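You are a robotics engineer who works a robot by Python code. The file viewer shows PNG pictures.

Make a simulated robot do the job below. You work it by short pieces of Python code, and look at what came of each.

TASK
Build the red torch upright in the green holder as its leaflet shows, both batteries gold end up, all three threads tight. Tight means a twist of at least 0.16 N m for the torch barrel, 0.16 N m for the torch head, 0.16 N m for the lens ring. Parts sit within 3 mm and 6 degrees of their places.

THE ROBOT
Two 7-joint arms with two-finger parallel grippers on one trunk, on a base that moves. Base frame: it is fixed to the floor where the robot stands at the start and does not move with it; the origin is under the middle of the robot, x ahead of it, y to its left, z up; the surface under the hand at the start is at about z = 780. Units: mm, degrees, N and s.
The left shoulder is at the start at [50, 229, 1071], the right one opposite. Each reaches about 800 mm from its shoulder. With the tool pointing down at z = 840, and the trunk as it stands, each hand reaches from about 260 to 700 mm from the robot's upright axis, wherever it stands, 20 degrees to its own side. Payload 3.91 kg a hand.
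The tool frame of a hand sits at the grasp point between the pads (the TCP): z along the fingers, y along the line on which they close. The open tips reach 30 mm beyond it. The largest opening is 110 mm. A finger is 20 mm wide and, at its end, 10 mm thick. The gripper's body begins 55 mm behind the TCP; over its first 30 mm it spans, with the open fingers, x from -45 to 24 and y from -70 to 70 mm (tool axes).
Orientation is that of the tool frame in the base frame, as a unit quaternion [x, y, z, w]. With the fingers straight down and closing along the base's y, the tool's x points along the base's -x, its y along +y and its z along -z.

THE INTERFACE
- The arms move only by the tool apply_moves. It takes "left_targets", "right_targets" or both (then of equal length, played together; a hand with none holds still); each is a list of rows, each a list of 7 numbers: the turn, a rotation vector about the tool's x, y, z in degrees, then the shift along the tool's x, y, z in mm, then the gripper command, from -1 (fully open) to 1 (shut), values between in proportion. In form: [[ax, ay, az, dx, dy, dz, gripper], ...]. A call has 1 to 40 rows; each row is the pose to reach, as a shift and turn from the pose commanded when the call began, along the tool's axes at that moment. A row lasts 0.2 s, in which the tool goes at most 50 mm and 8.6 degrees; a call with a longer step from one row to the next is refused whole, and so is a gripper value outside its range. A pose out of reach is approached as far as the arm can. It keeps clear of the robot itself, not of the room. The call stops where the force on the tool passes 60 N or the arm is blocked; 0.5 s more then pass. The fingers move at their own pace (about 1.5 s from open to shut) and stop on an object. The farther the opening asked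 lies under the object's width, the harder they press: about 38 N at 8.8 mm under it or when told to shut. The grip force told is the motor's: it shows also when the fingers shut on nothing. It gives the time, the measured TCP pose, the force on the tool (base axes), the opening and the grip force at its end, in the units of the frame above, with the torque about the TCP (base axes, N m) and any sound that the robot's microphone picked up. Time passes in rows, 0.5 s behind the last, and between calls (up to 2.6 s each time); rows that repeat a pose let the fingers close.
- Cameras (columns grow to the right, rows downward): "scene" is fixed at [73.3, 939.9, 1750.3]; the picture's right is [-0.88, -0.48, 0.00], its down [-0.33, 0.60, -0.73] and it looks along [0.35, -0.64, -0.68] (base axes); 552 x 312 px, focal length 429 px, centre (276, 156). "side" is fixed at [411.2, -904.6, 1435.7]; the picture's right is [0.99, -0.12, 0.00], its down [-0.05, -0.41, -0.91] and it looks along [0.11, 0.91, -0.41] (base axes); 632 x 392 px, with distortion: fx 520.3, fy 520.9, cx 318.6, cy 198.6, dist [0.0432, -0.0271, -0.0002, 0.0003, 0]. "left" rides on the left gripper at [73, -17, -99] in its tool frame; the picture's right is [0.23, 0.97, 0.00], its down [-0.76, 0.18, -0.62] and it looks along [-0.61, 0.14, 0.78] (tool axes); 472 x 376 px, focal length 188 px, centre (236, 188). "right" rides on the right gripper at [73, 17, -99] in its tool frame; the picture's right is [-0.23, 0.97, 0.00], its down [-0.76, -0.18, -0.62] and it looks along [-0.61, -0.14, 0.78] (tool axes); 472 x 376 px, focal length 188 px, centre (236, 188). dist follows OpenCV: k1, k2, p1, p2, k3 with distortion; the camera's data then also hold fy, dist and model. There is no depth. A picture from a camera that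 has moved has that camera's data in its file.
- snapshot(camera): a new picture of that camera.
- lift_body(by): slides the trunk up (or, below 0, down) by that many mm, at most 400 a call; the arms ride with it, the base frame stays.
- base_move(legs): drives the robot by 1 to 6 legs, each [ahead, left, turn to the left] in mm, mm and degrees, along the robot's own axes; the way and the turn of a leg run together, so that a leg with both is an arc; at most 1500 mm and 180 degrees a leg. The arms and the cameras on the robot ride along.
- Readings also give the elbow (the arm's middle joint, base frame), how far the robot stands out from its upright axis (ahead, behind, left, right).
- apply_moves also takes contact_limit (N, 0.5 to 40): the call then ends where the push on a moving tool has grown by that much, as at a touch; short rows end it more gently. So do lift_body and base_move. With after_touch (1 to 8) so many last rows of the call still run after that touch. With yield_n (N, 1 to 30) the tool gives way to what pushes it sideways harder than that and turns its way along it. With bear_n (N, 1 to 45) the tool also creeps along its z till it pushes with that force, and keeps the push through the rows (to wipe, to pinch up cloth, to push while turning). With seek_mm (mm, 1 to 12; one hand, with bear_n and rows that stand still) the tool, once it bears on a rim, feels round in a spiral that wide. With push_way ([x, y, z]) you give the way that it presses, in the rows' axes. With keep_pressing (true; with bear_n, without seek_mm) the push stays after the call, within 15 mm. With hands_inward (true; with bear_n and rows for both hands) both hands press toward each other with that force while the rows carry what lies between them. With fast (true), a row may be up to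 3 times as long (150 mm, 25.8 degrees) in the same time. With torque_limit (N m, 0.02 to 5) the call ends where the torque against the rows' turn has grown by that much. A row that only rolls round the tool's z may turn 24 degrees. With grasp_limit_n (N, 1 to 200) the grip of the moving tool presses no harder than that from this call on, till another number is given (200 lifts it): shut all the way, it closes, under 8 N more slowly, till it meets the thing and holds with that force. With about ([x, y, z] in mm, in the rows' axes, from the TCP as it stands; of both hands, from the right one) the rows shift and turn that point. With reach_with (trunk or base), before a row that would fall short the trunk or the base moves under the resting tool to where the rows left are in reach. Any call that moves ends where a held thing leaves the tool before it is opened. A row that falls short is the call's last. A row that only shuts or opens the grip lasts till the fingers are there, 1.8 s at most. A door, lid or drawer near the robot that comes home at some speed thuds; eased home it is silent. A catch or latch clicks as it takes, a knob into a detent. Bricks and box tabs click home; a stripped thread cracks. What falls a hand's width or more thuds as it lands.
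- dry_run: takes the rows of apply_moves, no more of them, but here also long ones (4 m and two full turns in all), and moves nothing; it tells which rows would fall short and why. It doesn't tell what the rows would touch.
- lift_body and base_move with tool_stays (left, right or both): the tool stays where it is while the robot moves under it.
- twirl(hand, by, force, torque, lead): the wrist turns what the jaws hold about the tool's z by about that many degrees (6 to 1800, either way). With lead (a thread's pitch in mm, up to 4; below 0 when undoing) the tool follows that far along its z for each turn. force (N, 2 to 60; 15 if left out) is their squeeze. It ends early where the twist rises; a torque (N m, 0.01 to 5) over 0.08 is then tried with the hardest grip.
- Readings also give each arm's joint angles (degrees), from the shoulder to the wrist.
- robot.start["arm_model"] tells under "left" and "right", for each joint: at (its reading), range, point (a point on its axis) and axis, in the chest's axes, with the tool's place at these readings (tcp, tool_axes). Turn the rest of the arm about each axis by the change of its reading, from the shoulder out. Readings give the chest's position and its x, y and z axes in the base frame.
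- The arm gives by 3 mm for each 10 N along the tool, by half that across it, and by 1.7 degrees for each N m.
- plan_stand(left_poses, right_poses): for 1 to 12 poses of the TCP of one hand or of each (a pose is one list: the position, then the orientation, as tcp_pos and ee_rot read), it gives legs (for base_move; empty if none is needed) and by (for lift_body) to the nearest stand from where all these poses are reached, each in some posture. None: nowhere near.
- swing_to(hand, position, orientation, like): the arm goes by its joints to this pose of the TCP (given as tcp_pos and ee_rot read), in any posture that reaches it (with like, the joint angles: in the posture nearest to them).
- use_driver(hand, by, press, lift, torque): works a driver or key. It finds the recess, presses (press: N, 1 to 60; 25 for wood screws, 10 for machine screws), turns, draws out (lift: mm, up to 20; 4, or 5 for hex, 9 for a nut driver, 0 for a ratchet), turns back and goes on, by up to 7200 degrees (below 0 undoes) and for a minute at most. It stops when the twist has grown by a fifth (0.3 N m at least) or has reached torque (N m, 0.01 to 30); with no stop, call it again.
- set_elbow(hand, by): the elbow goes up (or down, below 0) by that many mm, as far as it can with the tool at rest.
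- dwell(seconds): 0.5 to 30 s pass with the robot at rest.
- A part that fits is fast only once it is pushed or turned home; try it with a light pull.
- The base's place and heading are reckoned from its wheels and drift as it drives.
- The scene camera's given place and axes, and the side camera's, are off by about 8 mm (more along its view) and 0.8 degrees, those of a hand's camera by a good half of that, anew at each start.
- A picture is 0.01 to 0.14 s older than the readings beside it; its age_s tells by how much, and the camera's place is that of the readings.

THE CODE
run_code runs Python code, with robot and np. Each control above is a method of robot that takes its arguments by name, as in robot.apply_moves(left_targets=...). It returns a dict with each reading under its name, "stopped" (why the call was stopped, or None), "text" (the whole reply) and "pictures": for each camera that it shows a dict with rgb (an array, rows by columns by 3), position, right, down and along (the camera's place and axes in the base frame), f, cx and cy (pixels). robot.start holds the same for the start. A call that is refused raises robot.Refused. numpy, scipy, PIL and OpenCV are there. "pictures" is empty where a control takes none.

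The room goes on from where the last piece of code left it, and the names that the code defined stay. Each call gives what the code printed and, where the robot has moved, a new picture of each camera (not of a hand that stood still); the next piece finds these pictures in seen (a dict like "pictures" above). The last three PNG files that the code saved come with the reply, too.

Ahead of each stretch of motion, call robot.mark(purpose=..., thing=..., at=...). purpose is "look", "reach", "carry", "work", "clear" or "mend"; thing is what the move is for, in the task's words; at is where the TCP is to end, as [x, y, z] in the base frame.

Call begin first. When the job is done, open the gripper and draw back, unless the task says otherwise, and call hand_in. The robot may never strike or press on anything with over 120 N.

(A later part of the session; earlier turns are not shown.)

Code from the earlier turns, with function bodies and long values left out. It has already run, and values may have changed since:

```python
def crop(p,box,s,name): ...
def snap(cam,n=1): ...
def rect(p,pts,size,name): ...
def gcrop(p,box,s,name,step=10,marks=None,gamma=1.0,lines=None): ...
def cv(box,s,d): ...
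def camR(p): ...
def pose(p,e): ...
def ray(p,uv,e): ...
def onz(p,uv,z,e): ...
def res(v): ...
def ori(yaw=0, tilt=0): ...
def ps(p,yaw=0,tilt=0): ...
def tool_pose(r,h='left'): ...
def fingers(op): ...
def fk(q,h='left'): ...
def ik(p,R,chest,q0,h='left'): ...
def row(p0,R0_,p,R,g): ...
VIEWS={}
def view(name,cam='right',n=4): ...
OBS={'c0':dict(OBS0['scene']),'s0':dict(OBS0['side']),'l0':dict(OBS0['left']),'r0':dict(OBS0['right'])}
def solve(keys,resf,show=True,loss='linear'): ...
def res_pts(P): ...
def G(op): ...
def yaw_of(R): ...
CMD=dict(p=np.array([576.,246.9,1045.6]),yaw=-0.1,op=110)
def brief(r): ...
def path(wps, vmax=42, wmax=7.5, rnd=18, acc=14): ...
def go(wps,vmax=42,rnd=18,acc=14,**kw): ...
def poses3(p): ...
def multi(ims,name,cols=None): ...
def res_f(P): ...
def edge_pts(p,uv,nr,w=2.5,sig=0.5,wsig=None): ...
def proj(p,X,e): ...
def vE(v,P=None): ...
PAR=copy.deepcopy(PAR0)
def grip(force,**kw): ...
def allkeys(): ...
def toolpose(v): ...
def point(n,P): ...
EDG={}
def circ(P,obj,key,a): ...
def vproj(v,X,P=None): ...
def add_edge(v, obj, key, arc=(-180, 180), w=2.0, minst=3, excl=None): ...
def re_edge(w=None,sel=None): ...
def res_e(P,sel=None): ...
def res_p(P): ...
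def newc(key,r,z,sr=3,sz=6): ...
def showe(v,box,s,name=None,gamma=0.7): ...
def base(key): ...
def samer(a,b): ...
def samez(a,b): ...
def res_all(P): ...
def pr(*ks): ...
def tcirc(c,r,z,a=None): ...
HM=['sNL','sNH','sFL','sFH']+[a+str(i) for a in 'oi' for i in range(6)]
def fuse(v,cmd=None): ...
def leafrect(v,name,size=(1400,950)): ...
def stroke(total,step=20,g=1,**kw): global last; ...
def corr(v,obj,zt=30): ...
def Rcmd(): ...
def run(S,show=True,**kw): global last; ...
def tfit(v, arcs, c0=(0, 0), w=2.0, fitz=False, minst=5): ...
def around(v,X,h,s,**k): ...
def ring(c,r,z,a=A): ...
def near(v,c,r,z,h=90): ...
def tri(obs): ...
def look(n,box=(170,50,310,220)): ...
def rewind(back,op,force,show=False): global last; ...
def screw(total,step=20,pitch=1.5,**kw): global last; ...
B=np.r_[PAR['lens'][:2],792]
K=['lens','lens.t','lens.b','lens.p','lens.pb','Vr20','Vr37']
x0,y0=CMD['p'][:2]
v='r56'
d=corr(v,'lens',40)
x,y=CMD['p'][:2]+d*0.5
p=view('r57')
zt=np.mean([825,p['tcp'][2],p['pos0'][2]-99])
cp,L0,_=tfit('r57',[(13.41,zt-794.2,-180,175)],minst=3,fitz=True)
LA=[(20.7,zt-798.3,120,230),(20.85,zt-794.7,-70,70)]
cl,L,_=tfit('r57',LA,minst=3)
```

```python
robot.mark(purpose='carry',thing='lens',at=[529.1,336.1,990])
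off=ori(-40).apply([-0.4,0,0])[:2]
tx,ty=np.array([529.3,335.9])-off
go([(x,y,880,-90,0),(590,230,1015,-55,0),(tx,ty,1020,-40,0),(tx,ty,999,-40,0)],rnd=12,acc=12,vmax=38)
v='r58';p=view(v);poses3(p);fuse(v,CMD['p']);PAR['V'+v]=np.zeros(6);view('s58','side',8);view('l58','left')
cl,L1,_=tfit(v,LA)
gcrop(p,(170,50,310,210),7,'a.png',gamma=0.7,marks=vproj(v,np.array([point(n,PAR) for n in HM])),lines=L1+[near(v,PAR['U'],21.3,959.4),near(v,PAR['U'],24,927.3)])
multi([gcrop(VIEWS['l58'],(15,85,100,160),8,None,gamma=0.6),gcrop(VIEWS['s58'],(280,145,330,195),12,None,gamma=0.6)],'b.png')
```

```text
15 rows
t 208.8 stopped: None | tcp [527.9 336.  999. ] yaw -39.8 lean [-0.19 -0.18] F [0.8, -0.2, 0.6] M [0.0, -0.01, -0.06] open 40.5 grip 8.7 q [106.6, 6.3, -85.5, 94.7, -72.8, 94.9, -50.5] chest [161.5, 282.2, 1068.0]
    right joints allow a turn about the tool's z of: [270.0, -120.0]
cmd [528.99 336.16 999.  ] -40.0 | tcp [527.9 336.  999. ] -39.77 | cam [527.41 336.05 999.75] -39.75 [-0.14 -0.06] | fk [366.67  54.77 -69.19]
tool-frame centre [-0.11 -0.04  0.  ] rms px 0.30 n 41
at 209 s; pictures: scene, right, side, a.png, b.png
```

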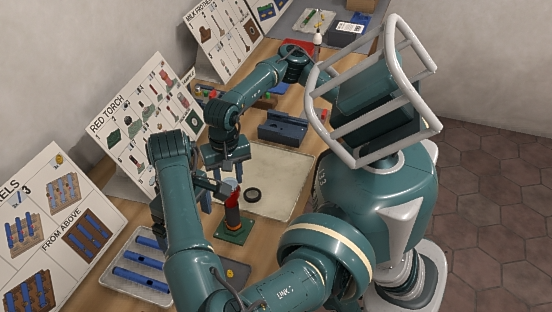

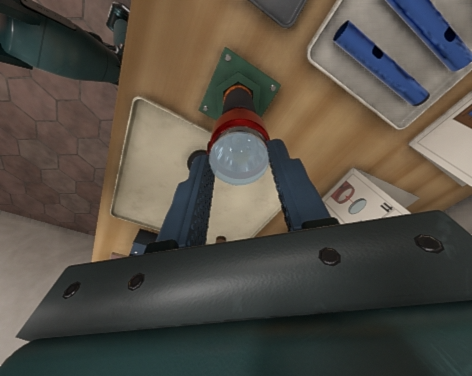

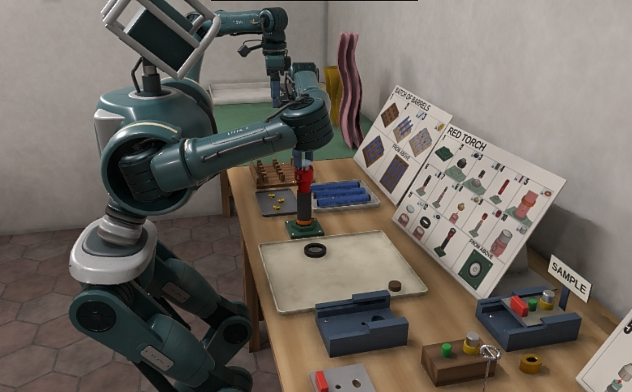

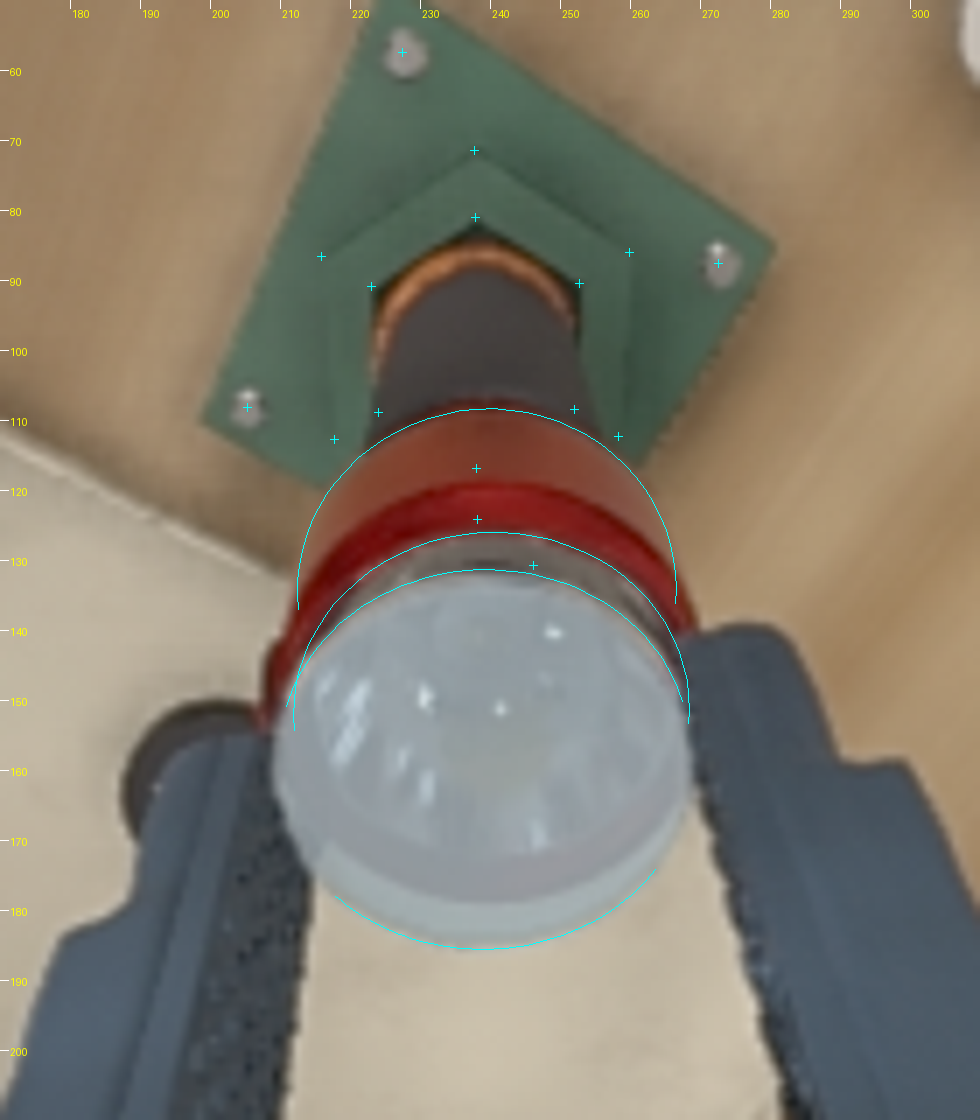

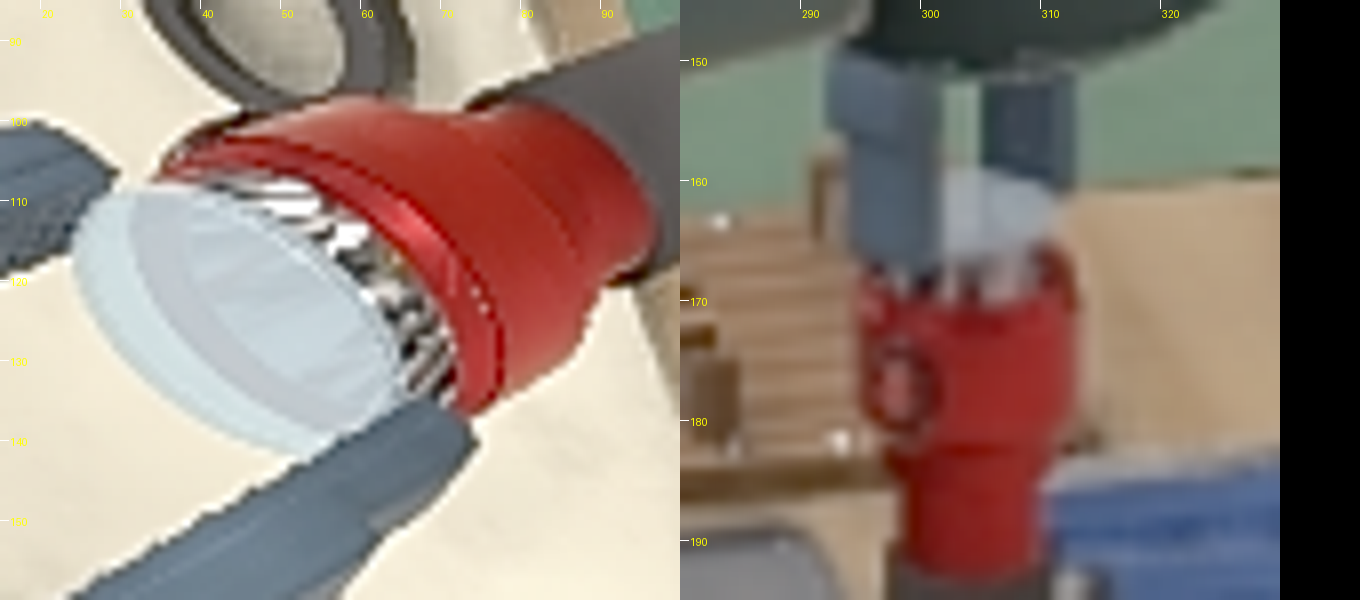

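```python
v='r58'
OBS[v]=cv((170,50),7,dict(sNL=(247,409),sNH=(405,55),sFH=(721,266)))
s=solve(['V'+v],res_all,2,'soft_l1')
d=corr(v,'U',35);t,R=toolpose(v)
cU,_,_=tfit(v,[(21.3,t[2]-959.4,-55,55)],w=1.5)
cU2,_,_=tfit(v,[(22.8,t[2]-959.4,130,230)],w=1.5,minst=3)
cU3,_,_=tfit('r55',[(22.8,991.7-959.4,110,250),(21.3,991.7-959.4,-70,70)],w=1.5,minst=8,fitz=True)
cU,_,_=tfit(v,[(21.3,t[2]-959.4,-55,55),(22.8,t[2]-959.4,130,230)],w=1.5,minst=3)
d2=R.apply([cU[0]-cl[0]+0.2,cU[1]-cl[1],0])[:2];print(d,d2)
x,y=CMD['p'][:2]+np.clip(d*0.3+d2*0.7,-1.5,1.5)*0.8;print(x,y)
S=[[x,y,z,-40,0] for z in (996.5,994.5,993,992,991,990,989,988)]
run(S,contact_limit=2.5)
v='r59';p=view(v);poses3(p);fuse(v);view('s59','side',8);view('l59','left')
cl2,L1,_=tfit(v,LA)
multi([gcrop(p,(190,100,290,200),7,None,gamma=0.7),gcrop(VIEWS['l59'],(15,85,100,160),8,None,gamma=0.6)],'b.png')
```

```text
chi2 1598.7 n 2536
Vr58 [-0.11 -0.15  0.02  0.04 -0.02 -0.03] +- [0.41 0.43 0.46 0.08 0.09 0.11]
tool [527.88 336.11 999.1 ] lean [-0.19 -0.05] corr [1.33 0.02]
tool-frame centre [-0.72  0.66 -0.  ] rms px 0.35 n 17
tool-frame centre [-1.42  0.76 -0.  ] rms px 0.09 n 16
tool-frame centre [-0.34  0.37 -0.34] rms px 0.33 n 46
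tool-frame centre [-1.01  0.74 -0.  ] rms px 0.47 n 34
[1.33 0.02] [1.04 0.15]
529.8957003388223 336.247035508529
8 rows
t 211.0 stopped: stopped in row 8 (right hand): the force on the tool changed by as much as was asked; the commanded pose now lies on the row's line, as far along as the tool got | tcp [529.6 336.1 990.1] yaw -39.9 lean [0.04 0.11] F [-0.2, 0.1, 0.7] M [-0.01, -0.03, -0.04] open 40.5 grip 8.2 q [105.8, 6.4, -86.1, 95.1, -73.7, 94.1, -50.5] chest [161.4, 282.2, 1067.9]
    right joints allow a turn about the tool's z of: [270.0, -120.0]
    stopped in row 8 (right hand): the force on the tool changed by as much as was asked; the commanded pose now lies on the row's line, as far along as the tool got
!! CMD needs sync
cmd [529.9  336.25 988.  ] -40.0 | tcp [529.6 336.1 990.1] -39.88 | cam [529.16 335.88 990.56] -39.87 [-0.21  0.07] | fk [367.94  55.07 -77.28]
tool-frame centre [0.13 0.24 0.  ] rms px 0.37 n 41
at 211 s; pictures: scene, right, side, b.png
```

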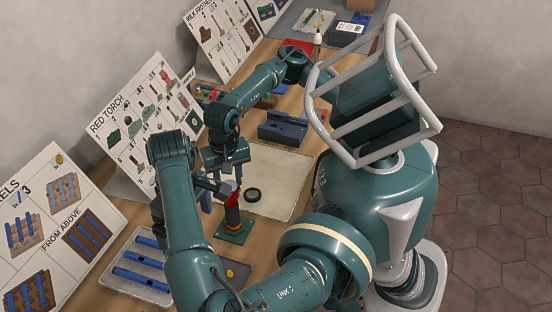

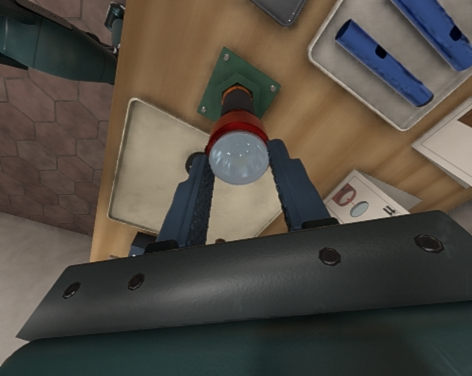

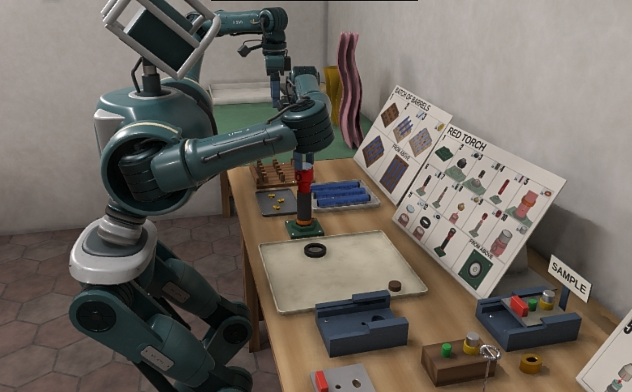

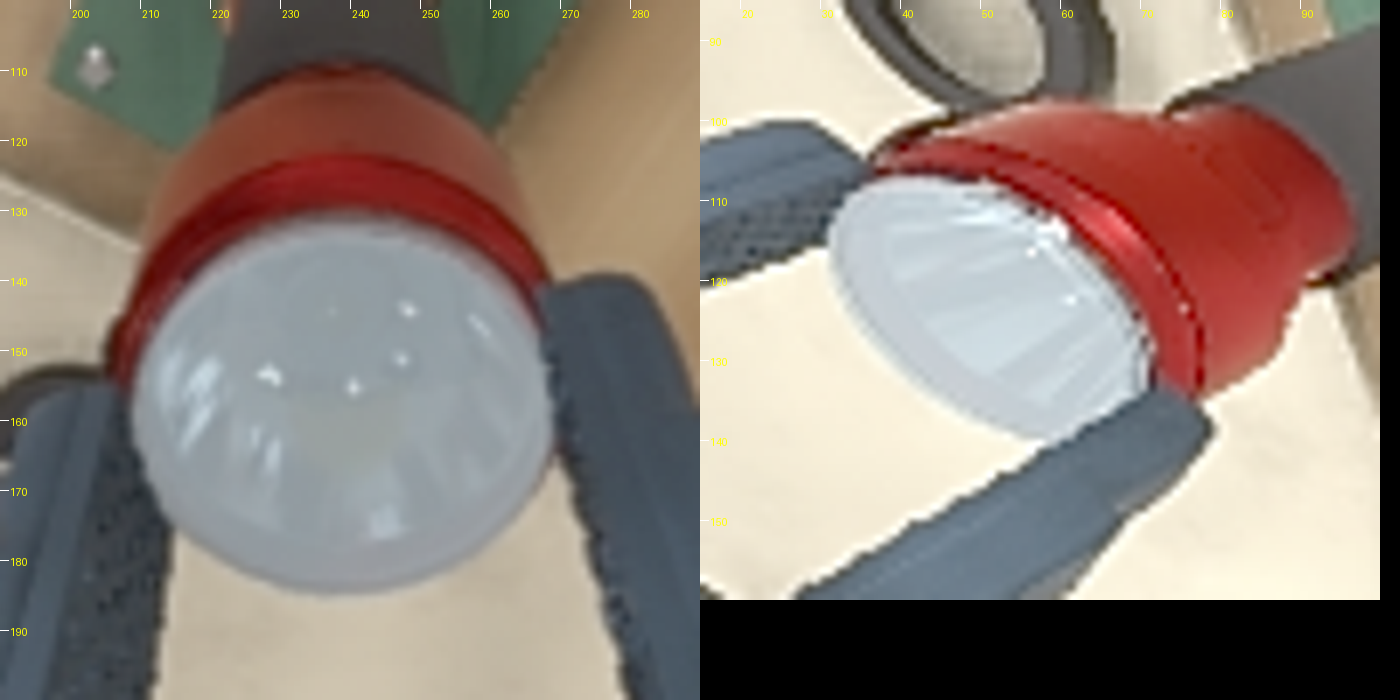

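```python
zz=990.3-959.4
a,La,_=tfit('r59',[(21.3,zz,-70,70)],w=1.2,minst=8)
tfit('r55',[(21.3,991.7-959.4,-70,70)],w=1.2,minst=8);tfit('r55',[(22.8,991.7-959.4,110,250)],w=1.5,minst=8)
tfit('r59',[(24,990.3-927.3,-70,70)],w=1.5,minst=5);tfit('r55',[(24,991.7-927.3,-70,70)],w=1.5,minst=5)
for vv in('r58','r59'): tfit(vv,[LA[0]],w=1.5)
multi([gcrop(VIEWS[vv],(200,118,280,192),9,None,gamma=0.8) for vv in('r58','r59')],'a.png')
```

```text
tool-frame centre [-0.73  0.13  0.  ] rms px 0.49 n 23
tool-frame centre [-0.4   0.25 -0.  ] rms px 0.46 n 23
tool-frame centre [-0.6   0.29  0.  ] rms px 0.19 n 23
tool-frame centre [-0.21  0.06  0.  ] rms px 0.43 n 23
tool-frame centre [-0.38  0.2  -0.  ] rms px 0.20 n 22
tool-frame centre [-0.04  0.07 -0.  ] rms px 0.23 n 18
tool-frame centre [ 0.22  0.11 -0.  ] rms px 0.16 n 18
at 211 s; pictures: a.png
```

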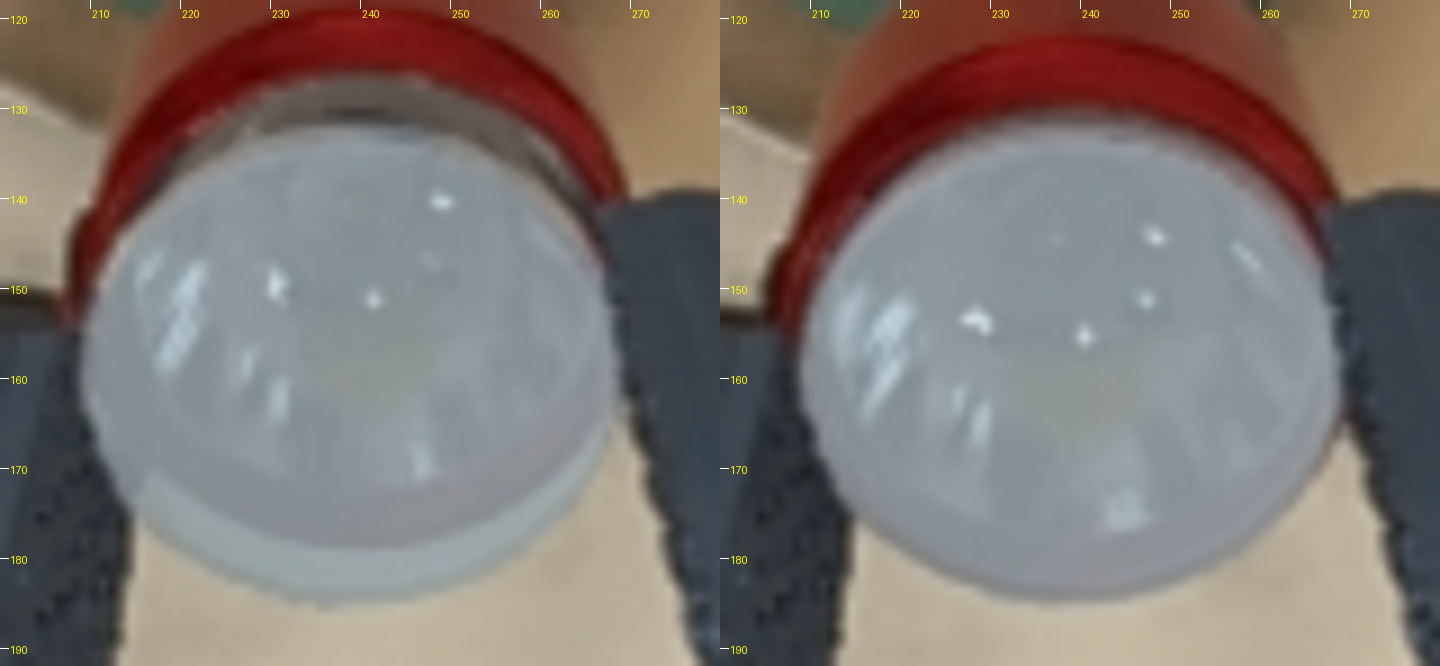

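```python
CMD.update(p=np.array([529.5,336.2,990.0]),yaw=-39.9)
robot.mark(purpose='clear',thing='lens',at=[529.5,336.2,1010])
last=robot.apply_moves(right_targets=[[0,0,0,0,0,-0.5,G(54)]]);brief(last);CMD['op']=54;CMD['p'][2]+=0.5
v='r60';p=view(v);poses3(p);fuse(v);view('s60','side',8);view('l60','left')
multi([gcrop(p,(190,100,290,200),7,None,gamma=0.7),gcrop(VIEWS['l60'],(15,85,100,160),8,None,gamma=0.6),gcrop(VIEWS['s60'],(285,150,325,195),12,None,gamma=0.6)],'b.png')
B=np.r_[PAR['lring'][:2],790];pr('lring')
multi([around(vv,B,h,480/(2*h),gamma=0.6) for vv,h in(('s0',16),('r42',55),('r13',42),('r15',36),('r22',36),('r28',28))],'a.png',3)
```

```text
t 211.6 stopped: None | tcp [529.6 336.1 990. ] yaw -39.9 lean [0.04 0.11] F [-0.1, 0.7, 0.5] M [-0.01, -0.01, 0.0] open 53.6 grip 0.1 q [105.8, 6.4, -86.2, 95.1, -73.7, 94.1, -50.5] chest [161.5, 282.2, 1068.0]
    right joints allow a turn about the tool's z of: [270.0, -120.0]
cmd [529.5 336.2 990.5] -39.9 | tcp [529.6 336.1 990. ] -39.88 | cam [529.17 335.88 990.46] -39.86 [-0.22  0.07] | fk [368.06  54.79 -77.82]
lring [544.59 207.64 793.39]
at 212 s; pictures: scene, right, side, a.png
```

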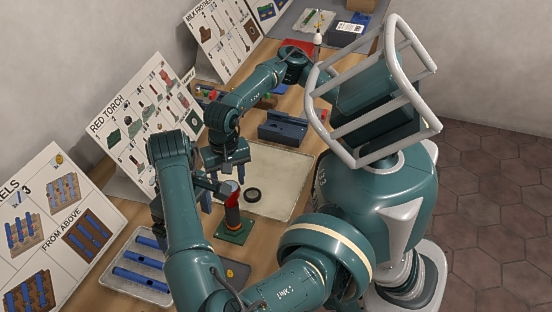

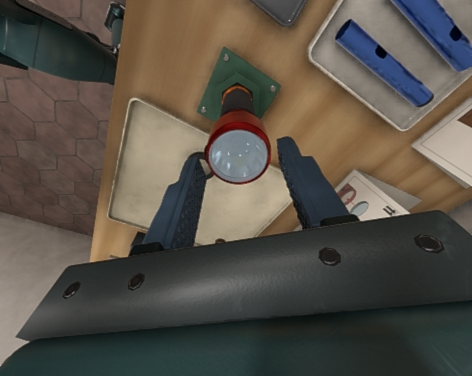

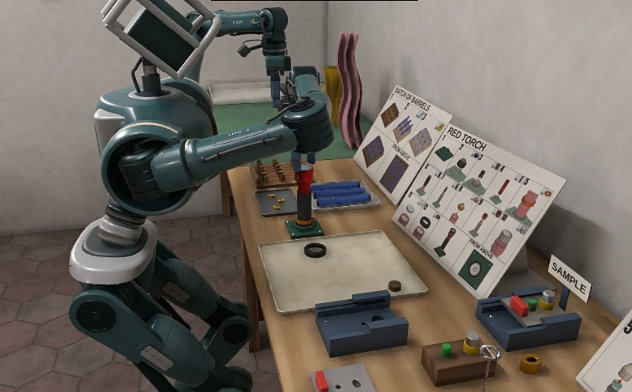

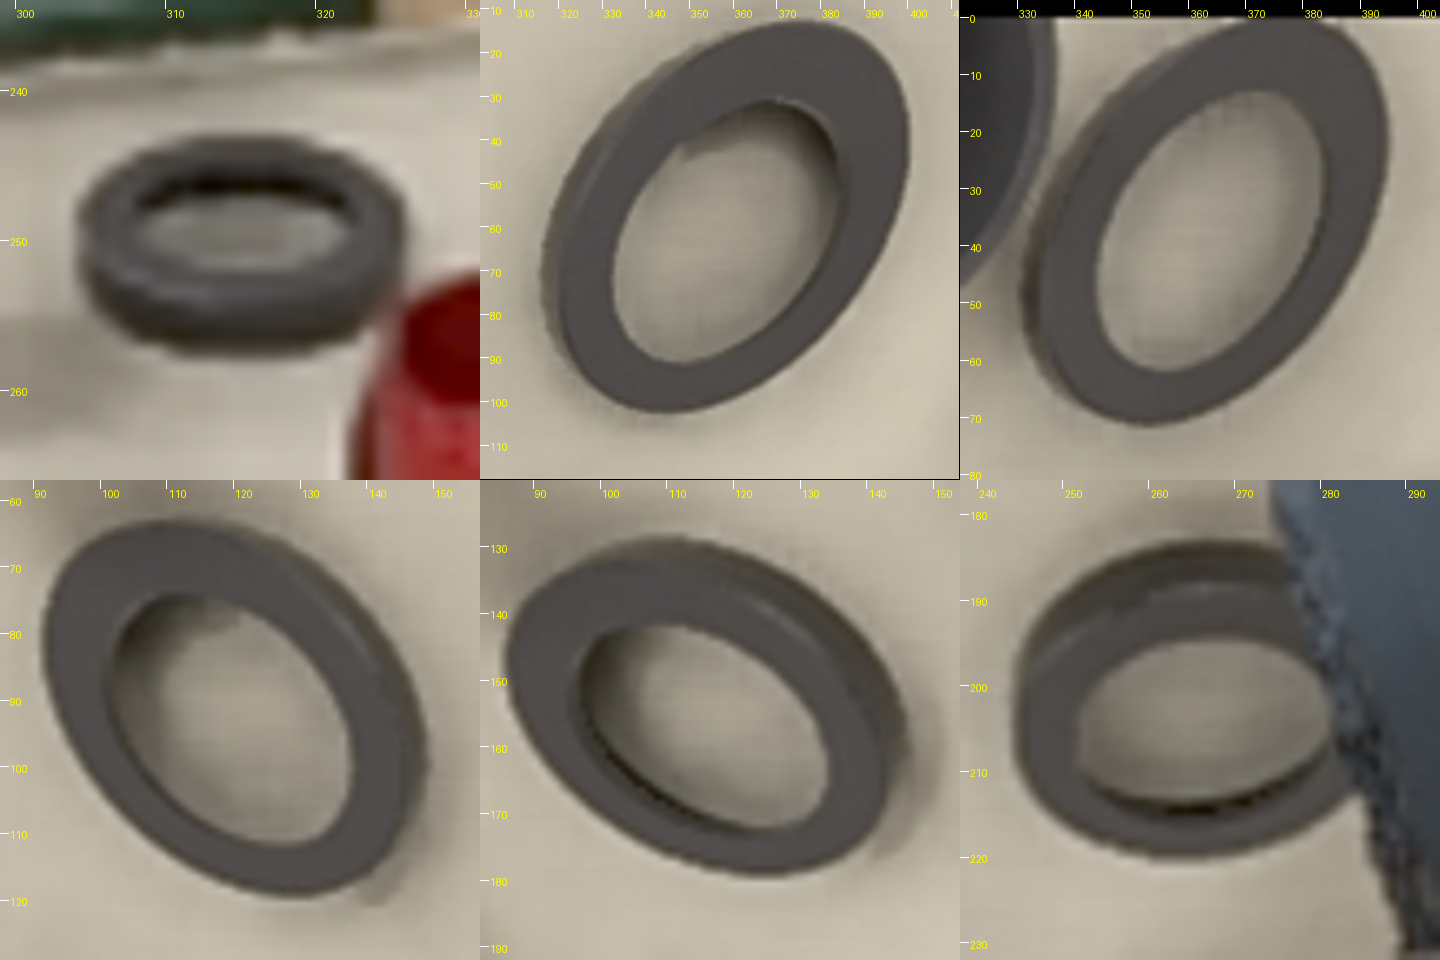

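```python
multi([gcrop(VIEWS['r60'],(190,100,290,200),6,None,gamma=0.7),gcrop(VIEWS['l60'],(15,85,100,160),7,None,gamma=0.6),gcrop(VIEWS['s60'],(285,150,325,195),12,None,gamma=0.6)],'lens_seat.png')
newc('lring.t',26.5,793.3);newc('lring.b',27,783.2);base('lring.b');newc('lring.i',18,794)
for vv in('r42','r15','r22','r13'):
    add_edge(vv,'lring','lring.t',(105,255),w=3,minst=10);add_edge(vv,'lring','lring.b',(-70,70),w=3,minst=8);add_edge(vv,'lring','lring.i',(-60,60),w=3,minst=8)
K=['lring','lring.t','lring.b','lring.i']
solve(K,res_all,0,'soft_l1');re_edge(1.5,lambda k:k[1]=='lring');solve(K,res_all,2,'soft_l1')
```

```text
chi2 1850.9 n 2810
lring [544.62 207.46 793.43] +- [0.04 0.03 0.62]
lring.t [ 27.25 793.51] +- [0.13 0.23]
lring.b [ 27.12 783.28] +- [0.05 0.09]
lring.i [ 18.73 794.94] +- [0.13 0.32]
at 212 s; pictures: lens_seat.png
```

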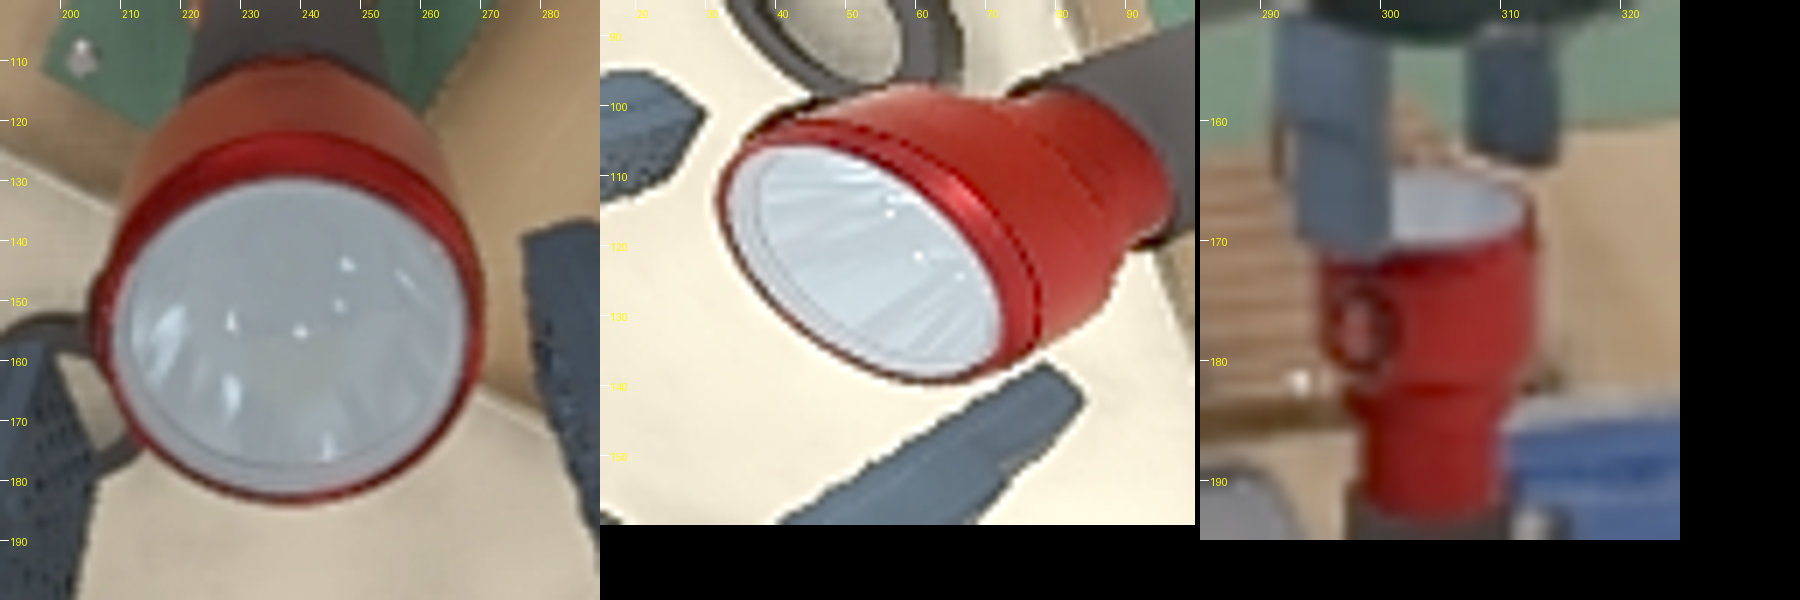

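```python
x0,y0=CMD['p'][:2];x,y=PAR['lring'][:2]+[0.4,0]
robot.mark(purpose='reach',thing='lens ring',at=[x,y,816])
go([(x0,y0,1022,-38,56),(x,y,1000,0,70),(x,y,845,15,70)],rnd=14)
v='r61';p=view(v);poses3(p);fuse(v,CMD['p']);PAR['V'+v]=np.zeros(6);view('l61','left')
add_edge(v,'lring','lring.t',(105,255),w=3,minst=10);add_edge(v,'lring','lring.b',(-70,70),w=3,minst=8);add_edge(v,'lring','lring.i',(-60,60),w=3,minst=8)
solve(['V'+v],res_all,2,'soft_l1')
d=corr(v,'lring',45)
showe(v,(180,90,300,200),8,'a.png')
```

```text
12 rows
t 214.4 stopped: None | tcp [545.2 208.9 845.2] yaw 14.7 lean [ 0.01 -0.11] F [-0.2, -0.3, 0.1] M [0.0, -0.03, 0.01] open 71.0 grip 0.0 q [87.2, 30.5, -92.5, 113.2, -93.6, 87.5, -112.0] chest [161.5, 282.3, 1064.3]
    right joints allow a turn about the tool's z of: [280.0, -60.0]
cmd [545.02 207.46 845.  ] 15.0 | tcp [545.2 208.9 845.2] 14.70 | cam [545.19 207.07 845.42] 14.81 [-0.13 -0.15] | fk [ 383.43  -74.69 -219.63]
chi2 1875.9 n 2886
Vr61 [-1.11 -0.2  -0.49 -0.03 -0.11 -0.02] +- [0.35 0.28 0.21 0.1  0.13 0.12]
tool [544.77 206.47 845.5 ] lean [-0.1  -0.25] corr [-0.08  1.18]
at 214 s; pictures: scene, right, side, a.png
```

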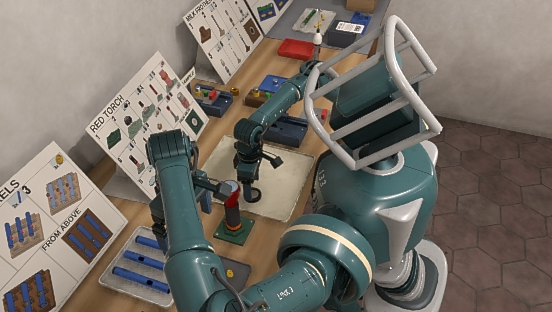

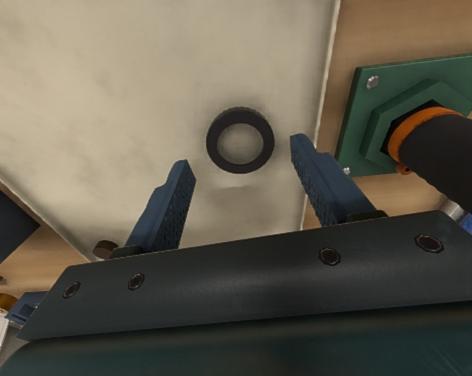

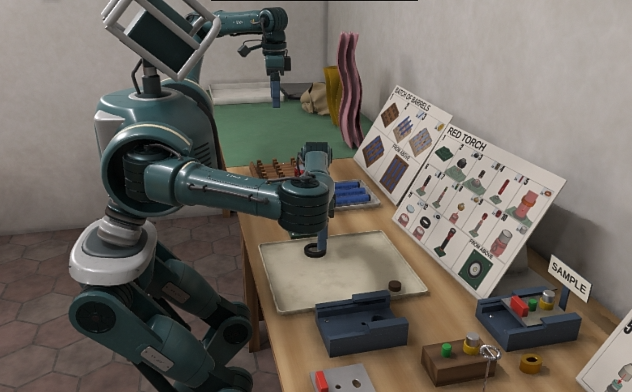

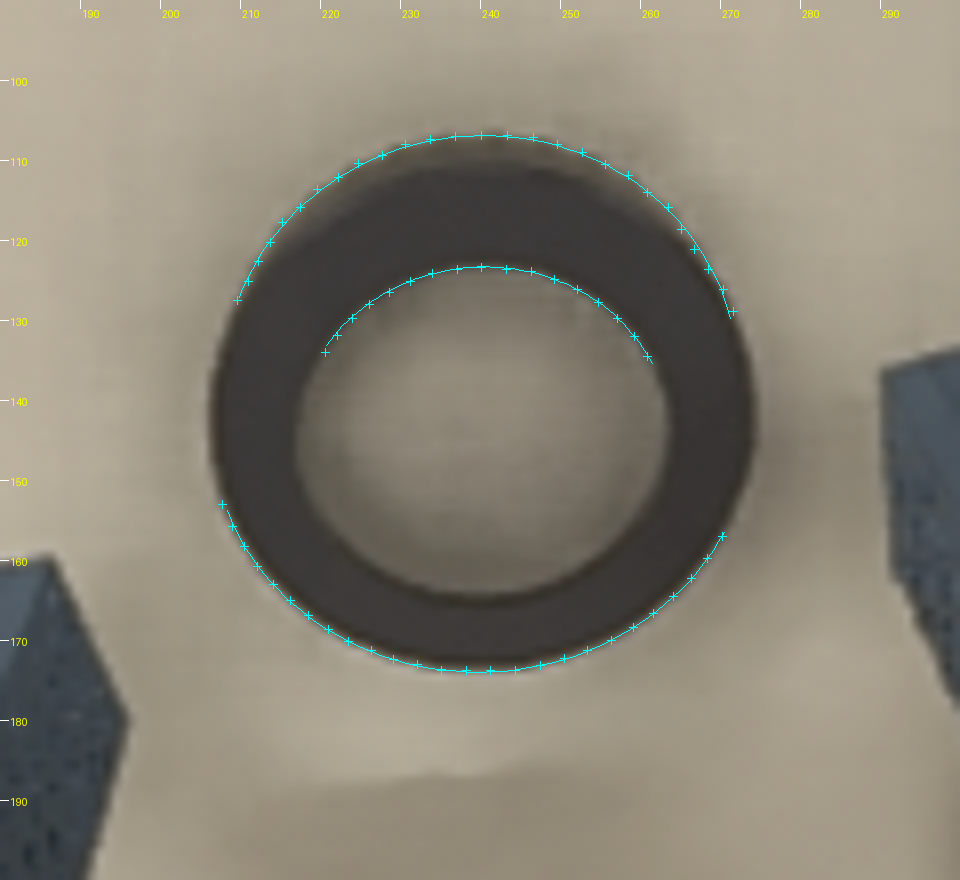

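```python
x,y=CMD['p'][:2]+d*0.7
go([(x,y,815.3,15,68)],vmax=14,acc=7)
grip(10)
p=view('r62');poses3(p);fuse('r62',CMD['p'])
zt=np.mean([815.3,p['tcp'][2],p['pos0'][2]-99]);print(zt)
QA=[(27.25,zt-793.5,125,220),(27.12,zt-783.25,-65,60),(18.73,zt-794.9,-60,60)]
cq,L,_=tfit('r62',QA,minst=5)
ims=[gcrop(p,(190,105,290,205),7,None,gamma=0.7,lines=L)]
if 52<last['right_opening']<56.5 and abs(cq[0])<1.2:
    robot.mark(purpose='carry',thing='lens ring',at=[529.1,336.1,990])
    tx,ty=529.6,336.2
    go([(x,y,1020,40,0),(tx,ty,1022,55,0),(tx,ty,1002,55,0)],rnd=14)
    v='r63';p=view(v);poses3(p);fuse(v,CMD['p']);PAR['V'+v]=np.zeros(6);view('s63','side',8);view('l63','left')
    cq,L1,_=tfit(v,QA)
    gcrop(p,(170,50,310,210),7,'a.png',gamma=0.7,marks=vproj(v,np.array([point(n,PAR) for n in HM])),lines=L1+[near(v,PAR['U'],24,927.3),near(v,PAR['U'],23.5,952.3)])
    ims.append(gcrop(VIEWS['l63'],(5,85,100,165),7,None,gamma=0.6))
multi(ims,'b.png')
```

```text
4 rows
t 215.5 stopped: None | tcp [544.8 206.8 814.8] yaw 14.7 lean [-0.08 -0.24] F [0.3, -0.8, -0.3] M [-0.02, 0.02, 0.02] open 68.0 grip 0.0 q [84.2, 30.0, -94.8, 112.2, -97.5, 85.0, -112.1] chest [161.5, 282.3, 1064.3]
    right joints allow a turn about the tool's z of: [290.0, -60.0]
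1 rows
t 216.9 stopped: None | tcp [544.7 206.7 814.7] yaw 14.7 lean [-0.08 -0.24] F [-0.2, 0.7, 0.3] M [0.0, 0.02, -0.07] open 53.7 grip 11.1 q [84.2, 30.1, -94.8, 112.2, -97.5, 85.0, -112.1] chest [161.5, 282.3, 1064.3]
    right_mean force: [-0.01, 0.14, 0.16]
    right joints allow a turn about the tool's z of: [290.0, -60.0]
cmd [544.96 208.28 815.3 ] 15.0 | tcp [544.7 206.7 814.7] 14.70 | cam [544.79 207.57 815.47] 14.81 [-0.25 -0.2 ] | fk [ 384.06  -74.29 -249.69]
815.2666666666668
tool-frame centre [ 0.05 -0.07 -0.  ] rms px 0.32 n 53
11 rows
t 219.5 stopped: None | tcp [ 529.3  336.5 1003.8] yaw 54.8 lean [ 0.16 -0.31] F [0.1, 0.9, -0.4] M [-0.01, 0.0, -0.02] open 53.6 grip 10.5 q [104.4, 5.8, -82.7, 94.4, -75.1, 97.7, -144.5] chest [161.2, 281.9, 1068.4]
    right joints allow a turn about the tool's z of: [360.0, -30.0]
cmd [ 529.6  336.2 1002. ] 55.0 | tcp [ 529.3  336.5 1003.8] 54.77 | cam [ 527.9  337.  1001.9] 54.83 [ 0.09 -0.34] | fk [367.34  55.43 -66.63]
tool-frame centre [ 0.22 -0.05 -0.  ] rms px 0.38 n 54
at 219 s; pictures: scene, right, side, a.png, b.png
```

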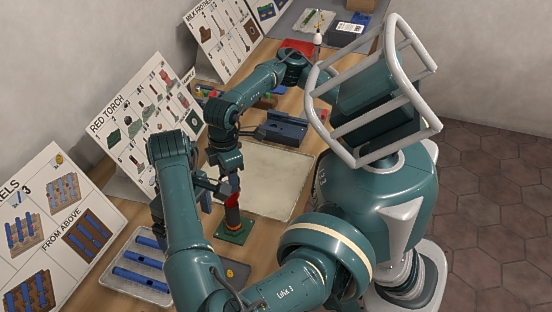

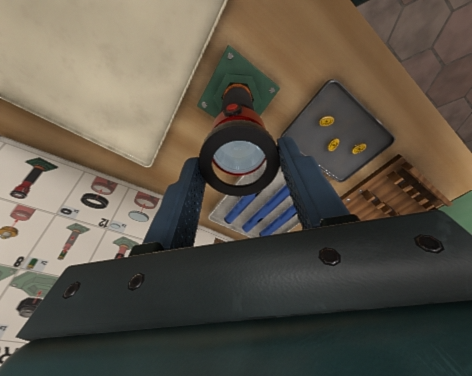

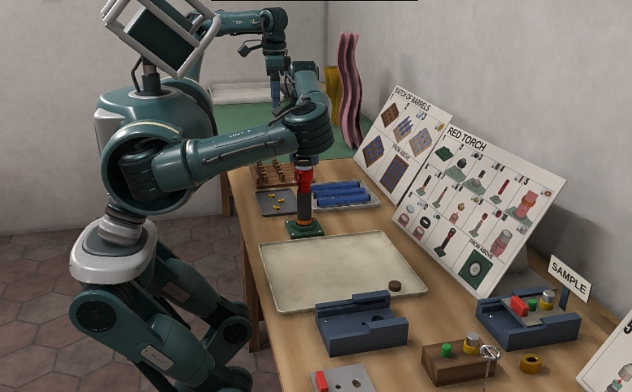

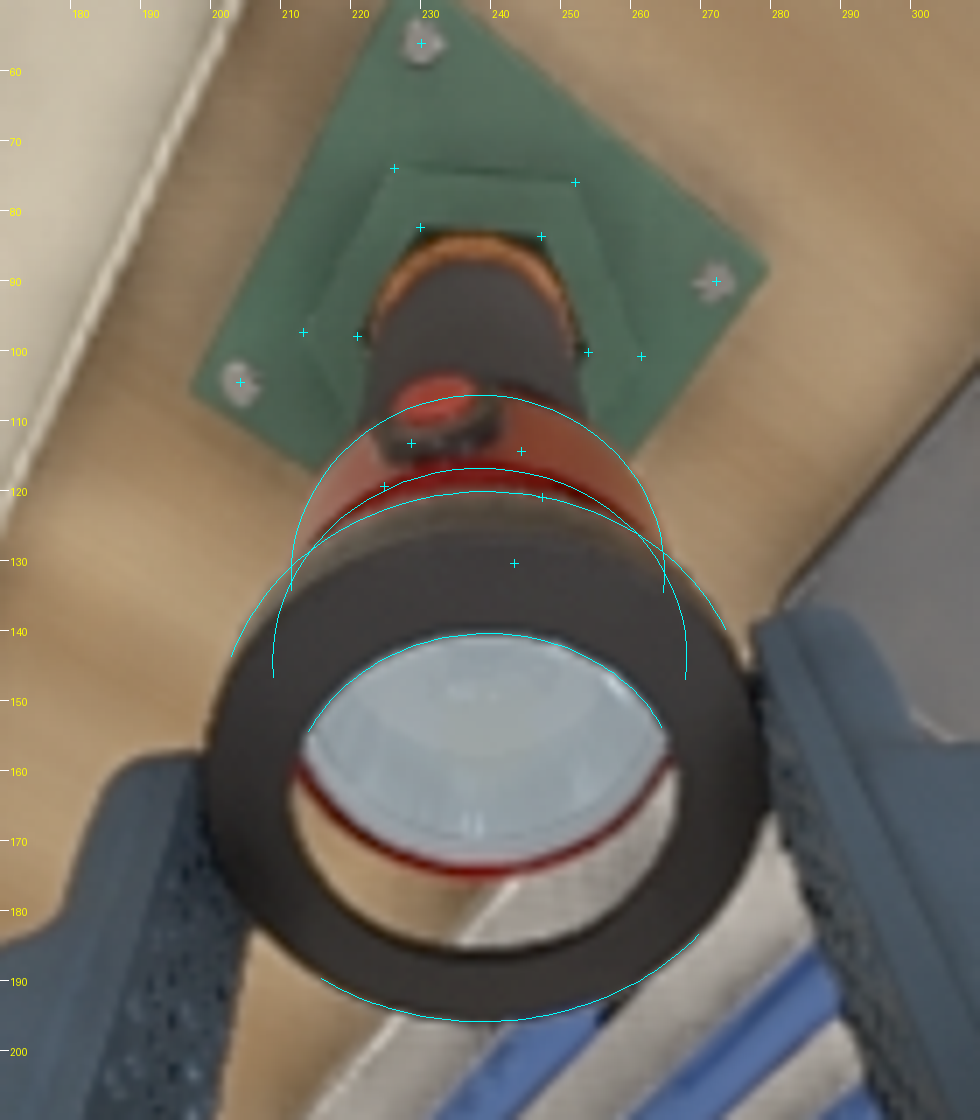

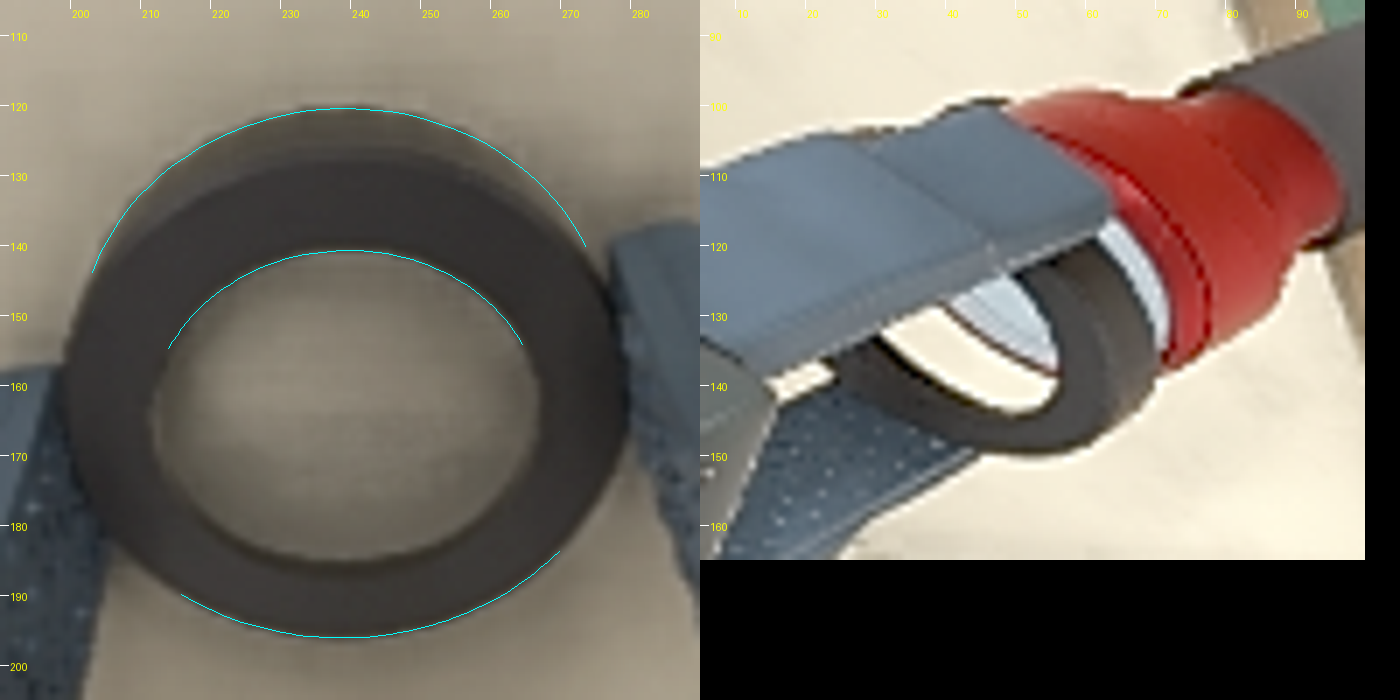

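```python
v='r63'
OBS[v]=cv((170,50),7,dict(sFL=(240,385),sNL=(422,43),sNH=(714,282)))
s=solve(['V'+v],res_all,2,'soft_l1')
d=corr(v,'U',40);t,R=toolpose(v)
cU,_,_=tfit(v,[(22.8,t[2]-959.4,120,240)],w=2,minst=8)
d2=R.apply([cU[0]+0.1-cq[0],cU[1]-cq[1],0])[:2];print(d,d2)
CMD['lean']=(0,-0.12)
x,y=CMD['p'][:2]+np.clip(d*0.4+d2*0.6,-1.5,1.5)*0.8;print(x,y)
S=[[x,y,z,55,0] for z in (998.5,995.5,993.5,992,990.5,989,987.5,986,984.5,983)]
run(S,contact_limit=3.5)
look(64)
tfit('r64',QA)
```

```text
chi2 1877.4 n 2898
Vr63 [ 0.06 -0.05  0.02  0.02  0.02  0.01] +- [0.41 0.43 0.46 0.08 0.09 0.11]
tool [ 528.83  336.6  1002.5 ] lean [ 0.07 -0.33] corr [ 0.22 -0.27]
tool-frame centre [0.04 0.08 0.  ] rms px 0.07 n 20
[ 0.22 -0.27] [-0.06  0.14]
529.6442745912714 336.18230705775505
10 rows
t 221.8 stopped: stopped in row 9 (right hand): the force on the tool changed by as much as was asked; the commanded pose now lies on the row's line, as far along as the tool got | tcp [530.4 335.7 989.4] yaw 54.8 lean [ 0.11 -0.2 ] F [-0.2, 1.0, 0.5] M [-0.03, -0.01, -0.02] open 53.6 grip 11.3 q [102.9, 6.3, -83.7, 95.6, -76.5, 96.3, -144.2] chest [161.2, 282.0, 1068.4]
    right joints allow a turn about the tool's z of: [360.0, -30.0]
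    stopped in row 9 (right hand): the force on the tool changed by as much as was asked; the commanded pose now lies on the row's line, as far along as the tool got
!! CMD needs sync
cmd [529.64 336.18 983.  ] 55.0 | tcp [530.4 335.7 989.4] 54.77 | cam [528.47 335.26 988.25] 54.86 [-0.03 -0.03] | fk [367.79  54.6  -81.23]
tool-frame centre [ 0.09 -0.06 -0.  ] rms px 0.29 n 55
at 222 s; pictures: scene, right, side, b.png
```

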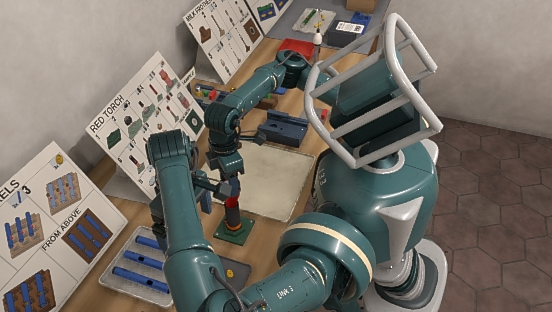

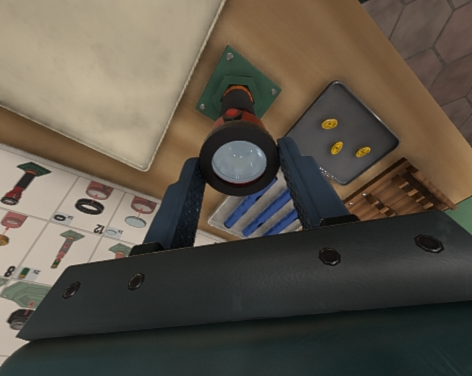

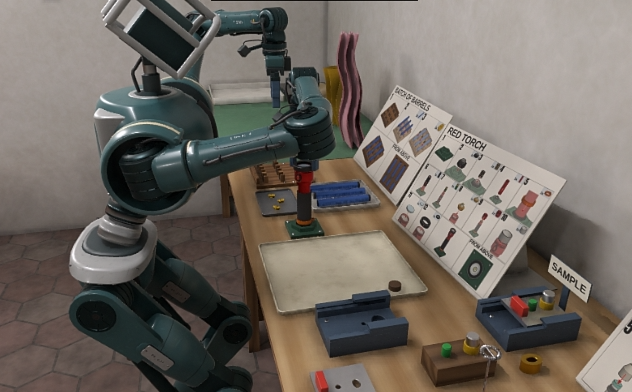

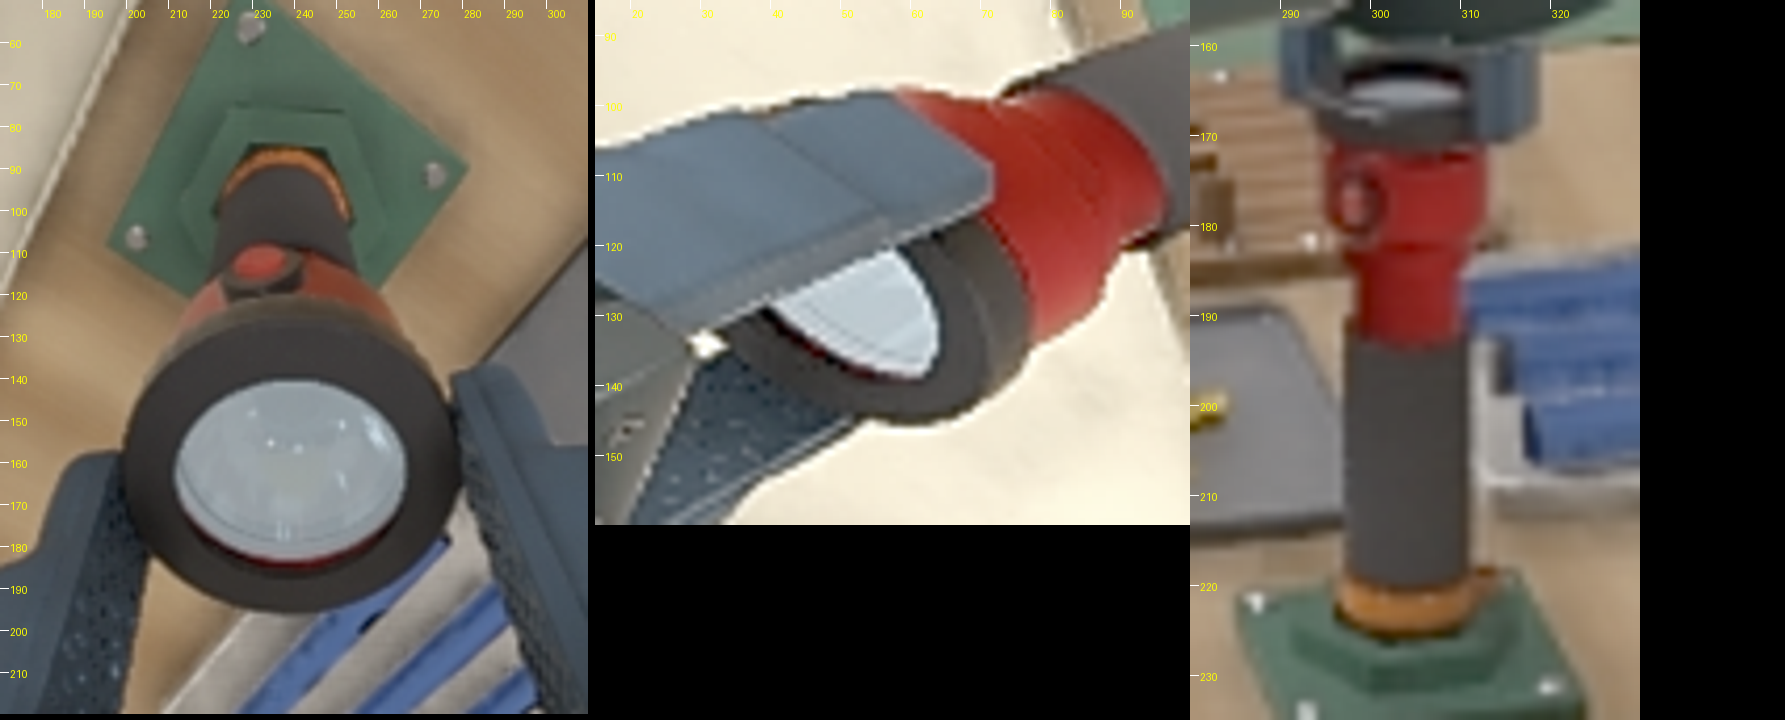

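```python
robot.mark(purpose='work',thing='lens ring',at=[529.2,336.1,984])
stroke(300,bear_n=3,torque_limit=0.12)
look(65)
tfit('r65',QA)
```

```text
t 225.4 stopped: None | tcp [529.1 335.6 987.7] yaw 114.5 lean [0. 0.] F [-1.3, 0.9, 3.1] M [-0.01, 0.0, 0.02] open 53.6 grip 10.8 q [129.3, 2.7, -111.6, 95.6, -50.5, 71.5, 143.9] chest [161.1, 282.0, 1068.4]
    right joints allow a turn about the tool's z of: [60.0, -330.0]
cmd [529.64 336.18 983.  ] 55.0 | tcp [529.1 335.6 987.7] 114.50 | cam [528.34 336.42 986.  ] 114.51 [-0.08 -0.09] | fk [368.3   54.45 -82.27]
tool-frame centre [-0.02  0.02 -0.  ] rms px 0.35 n 55
at 225 s; pictures: scene, right, side, b.png
```

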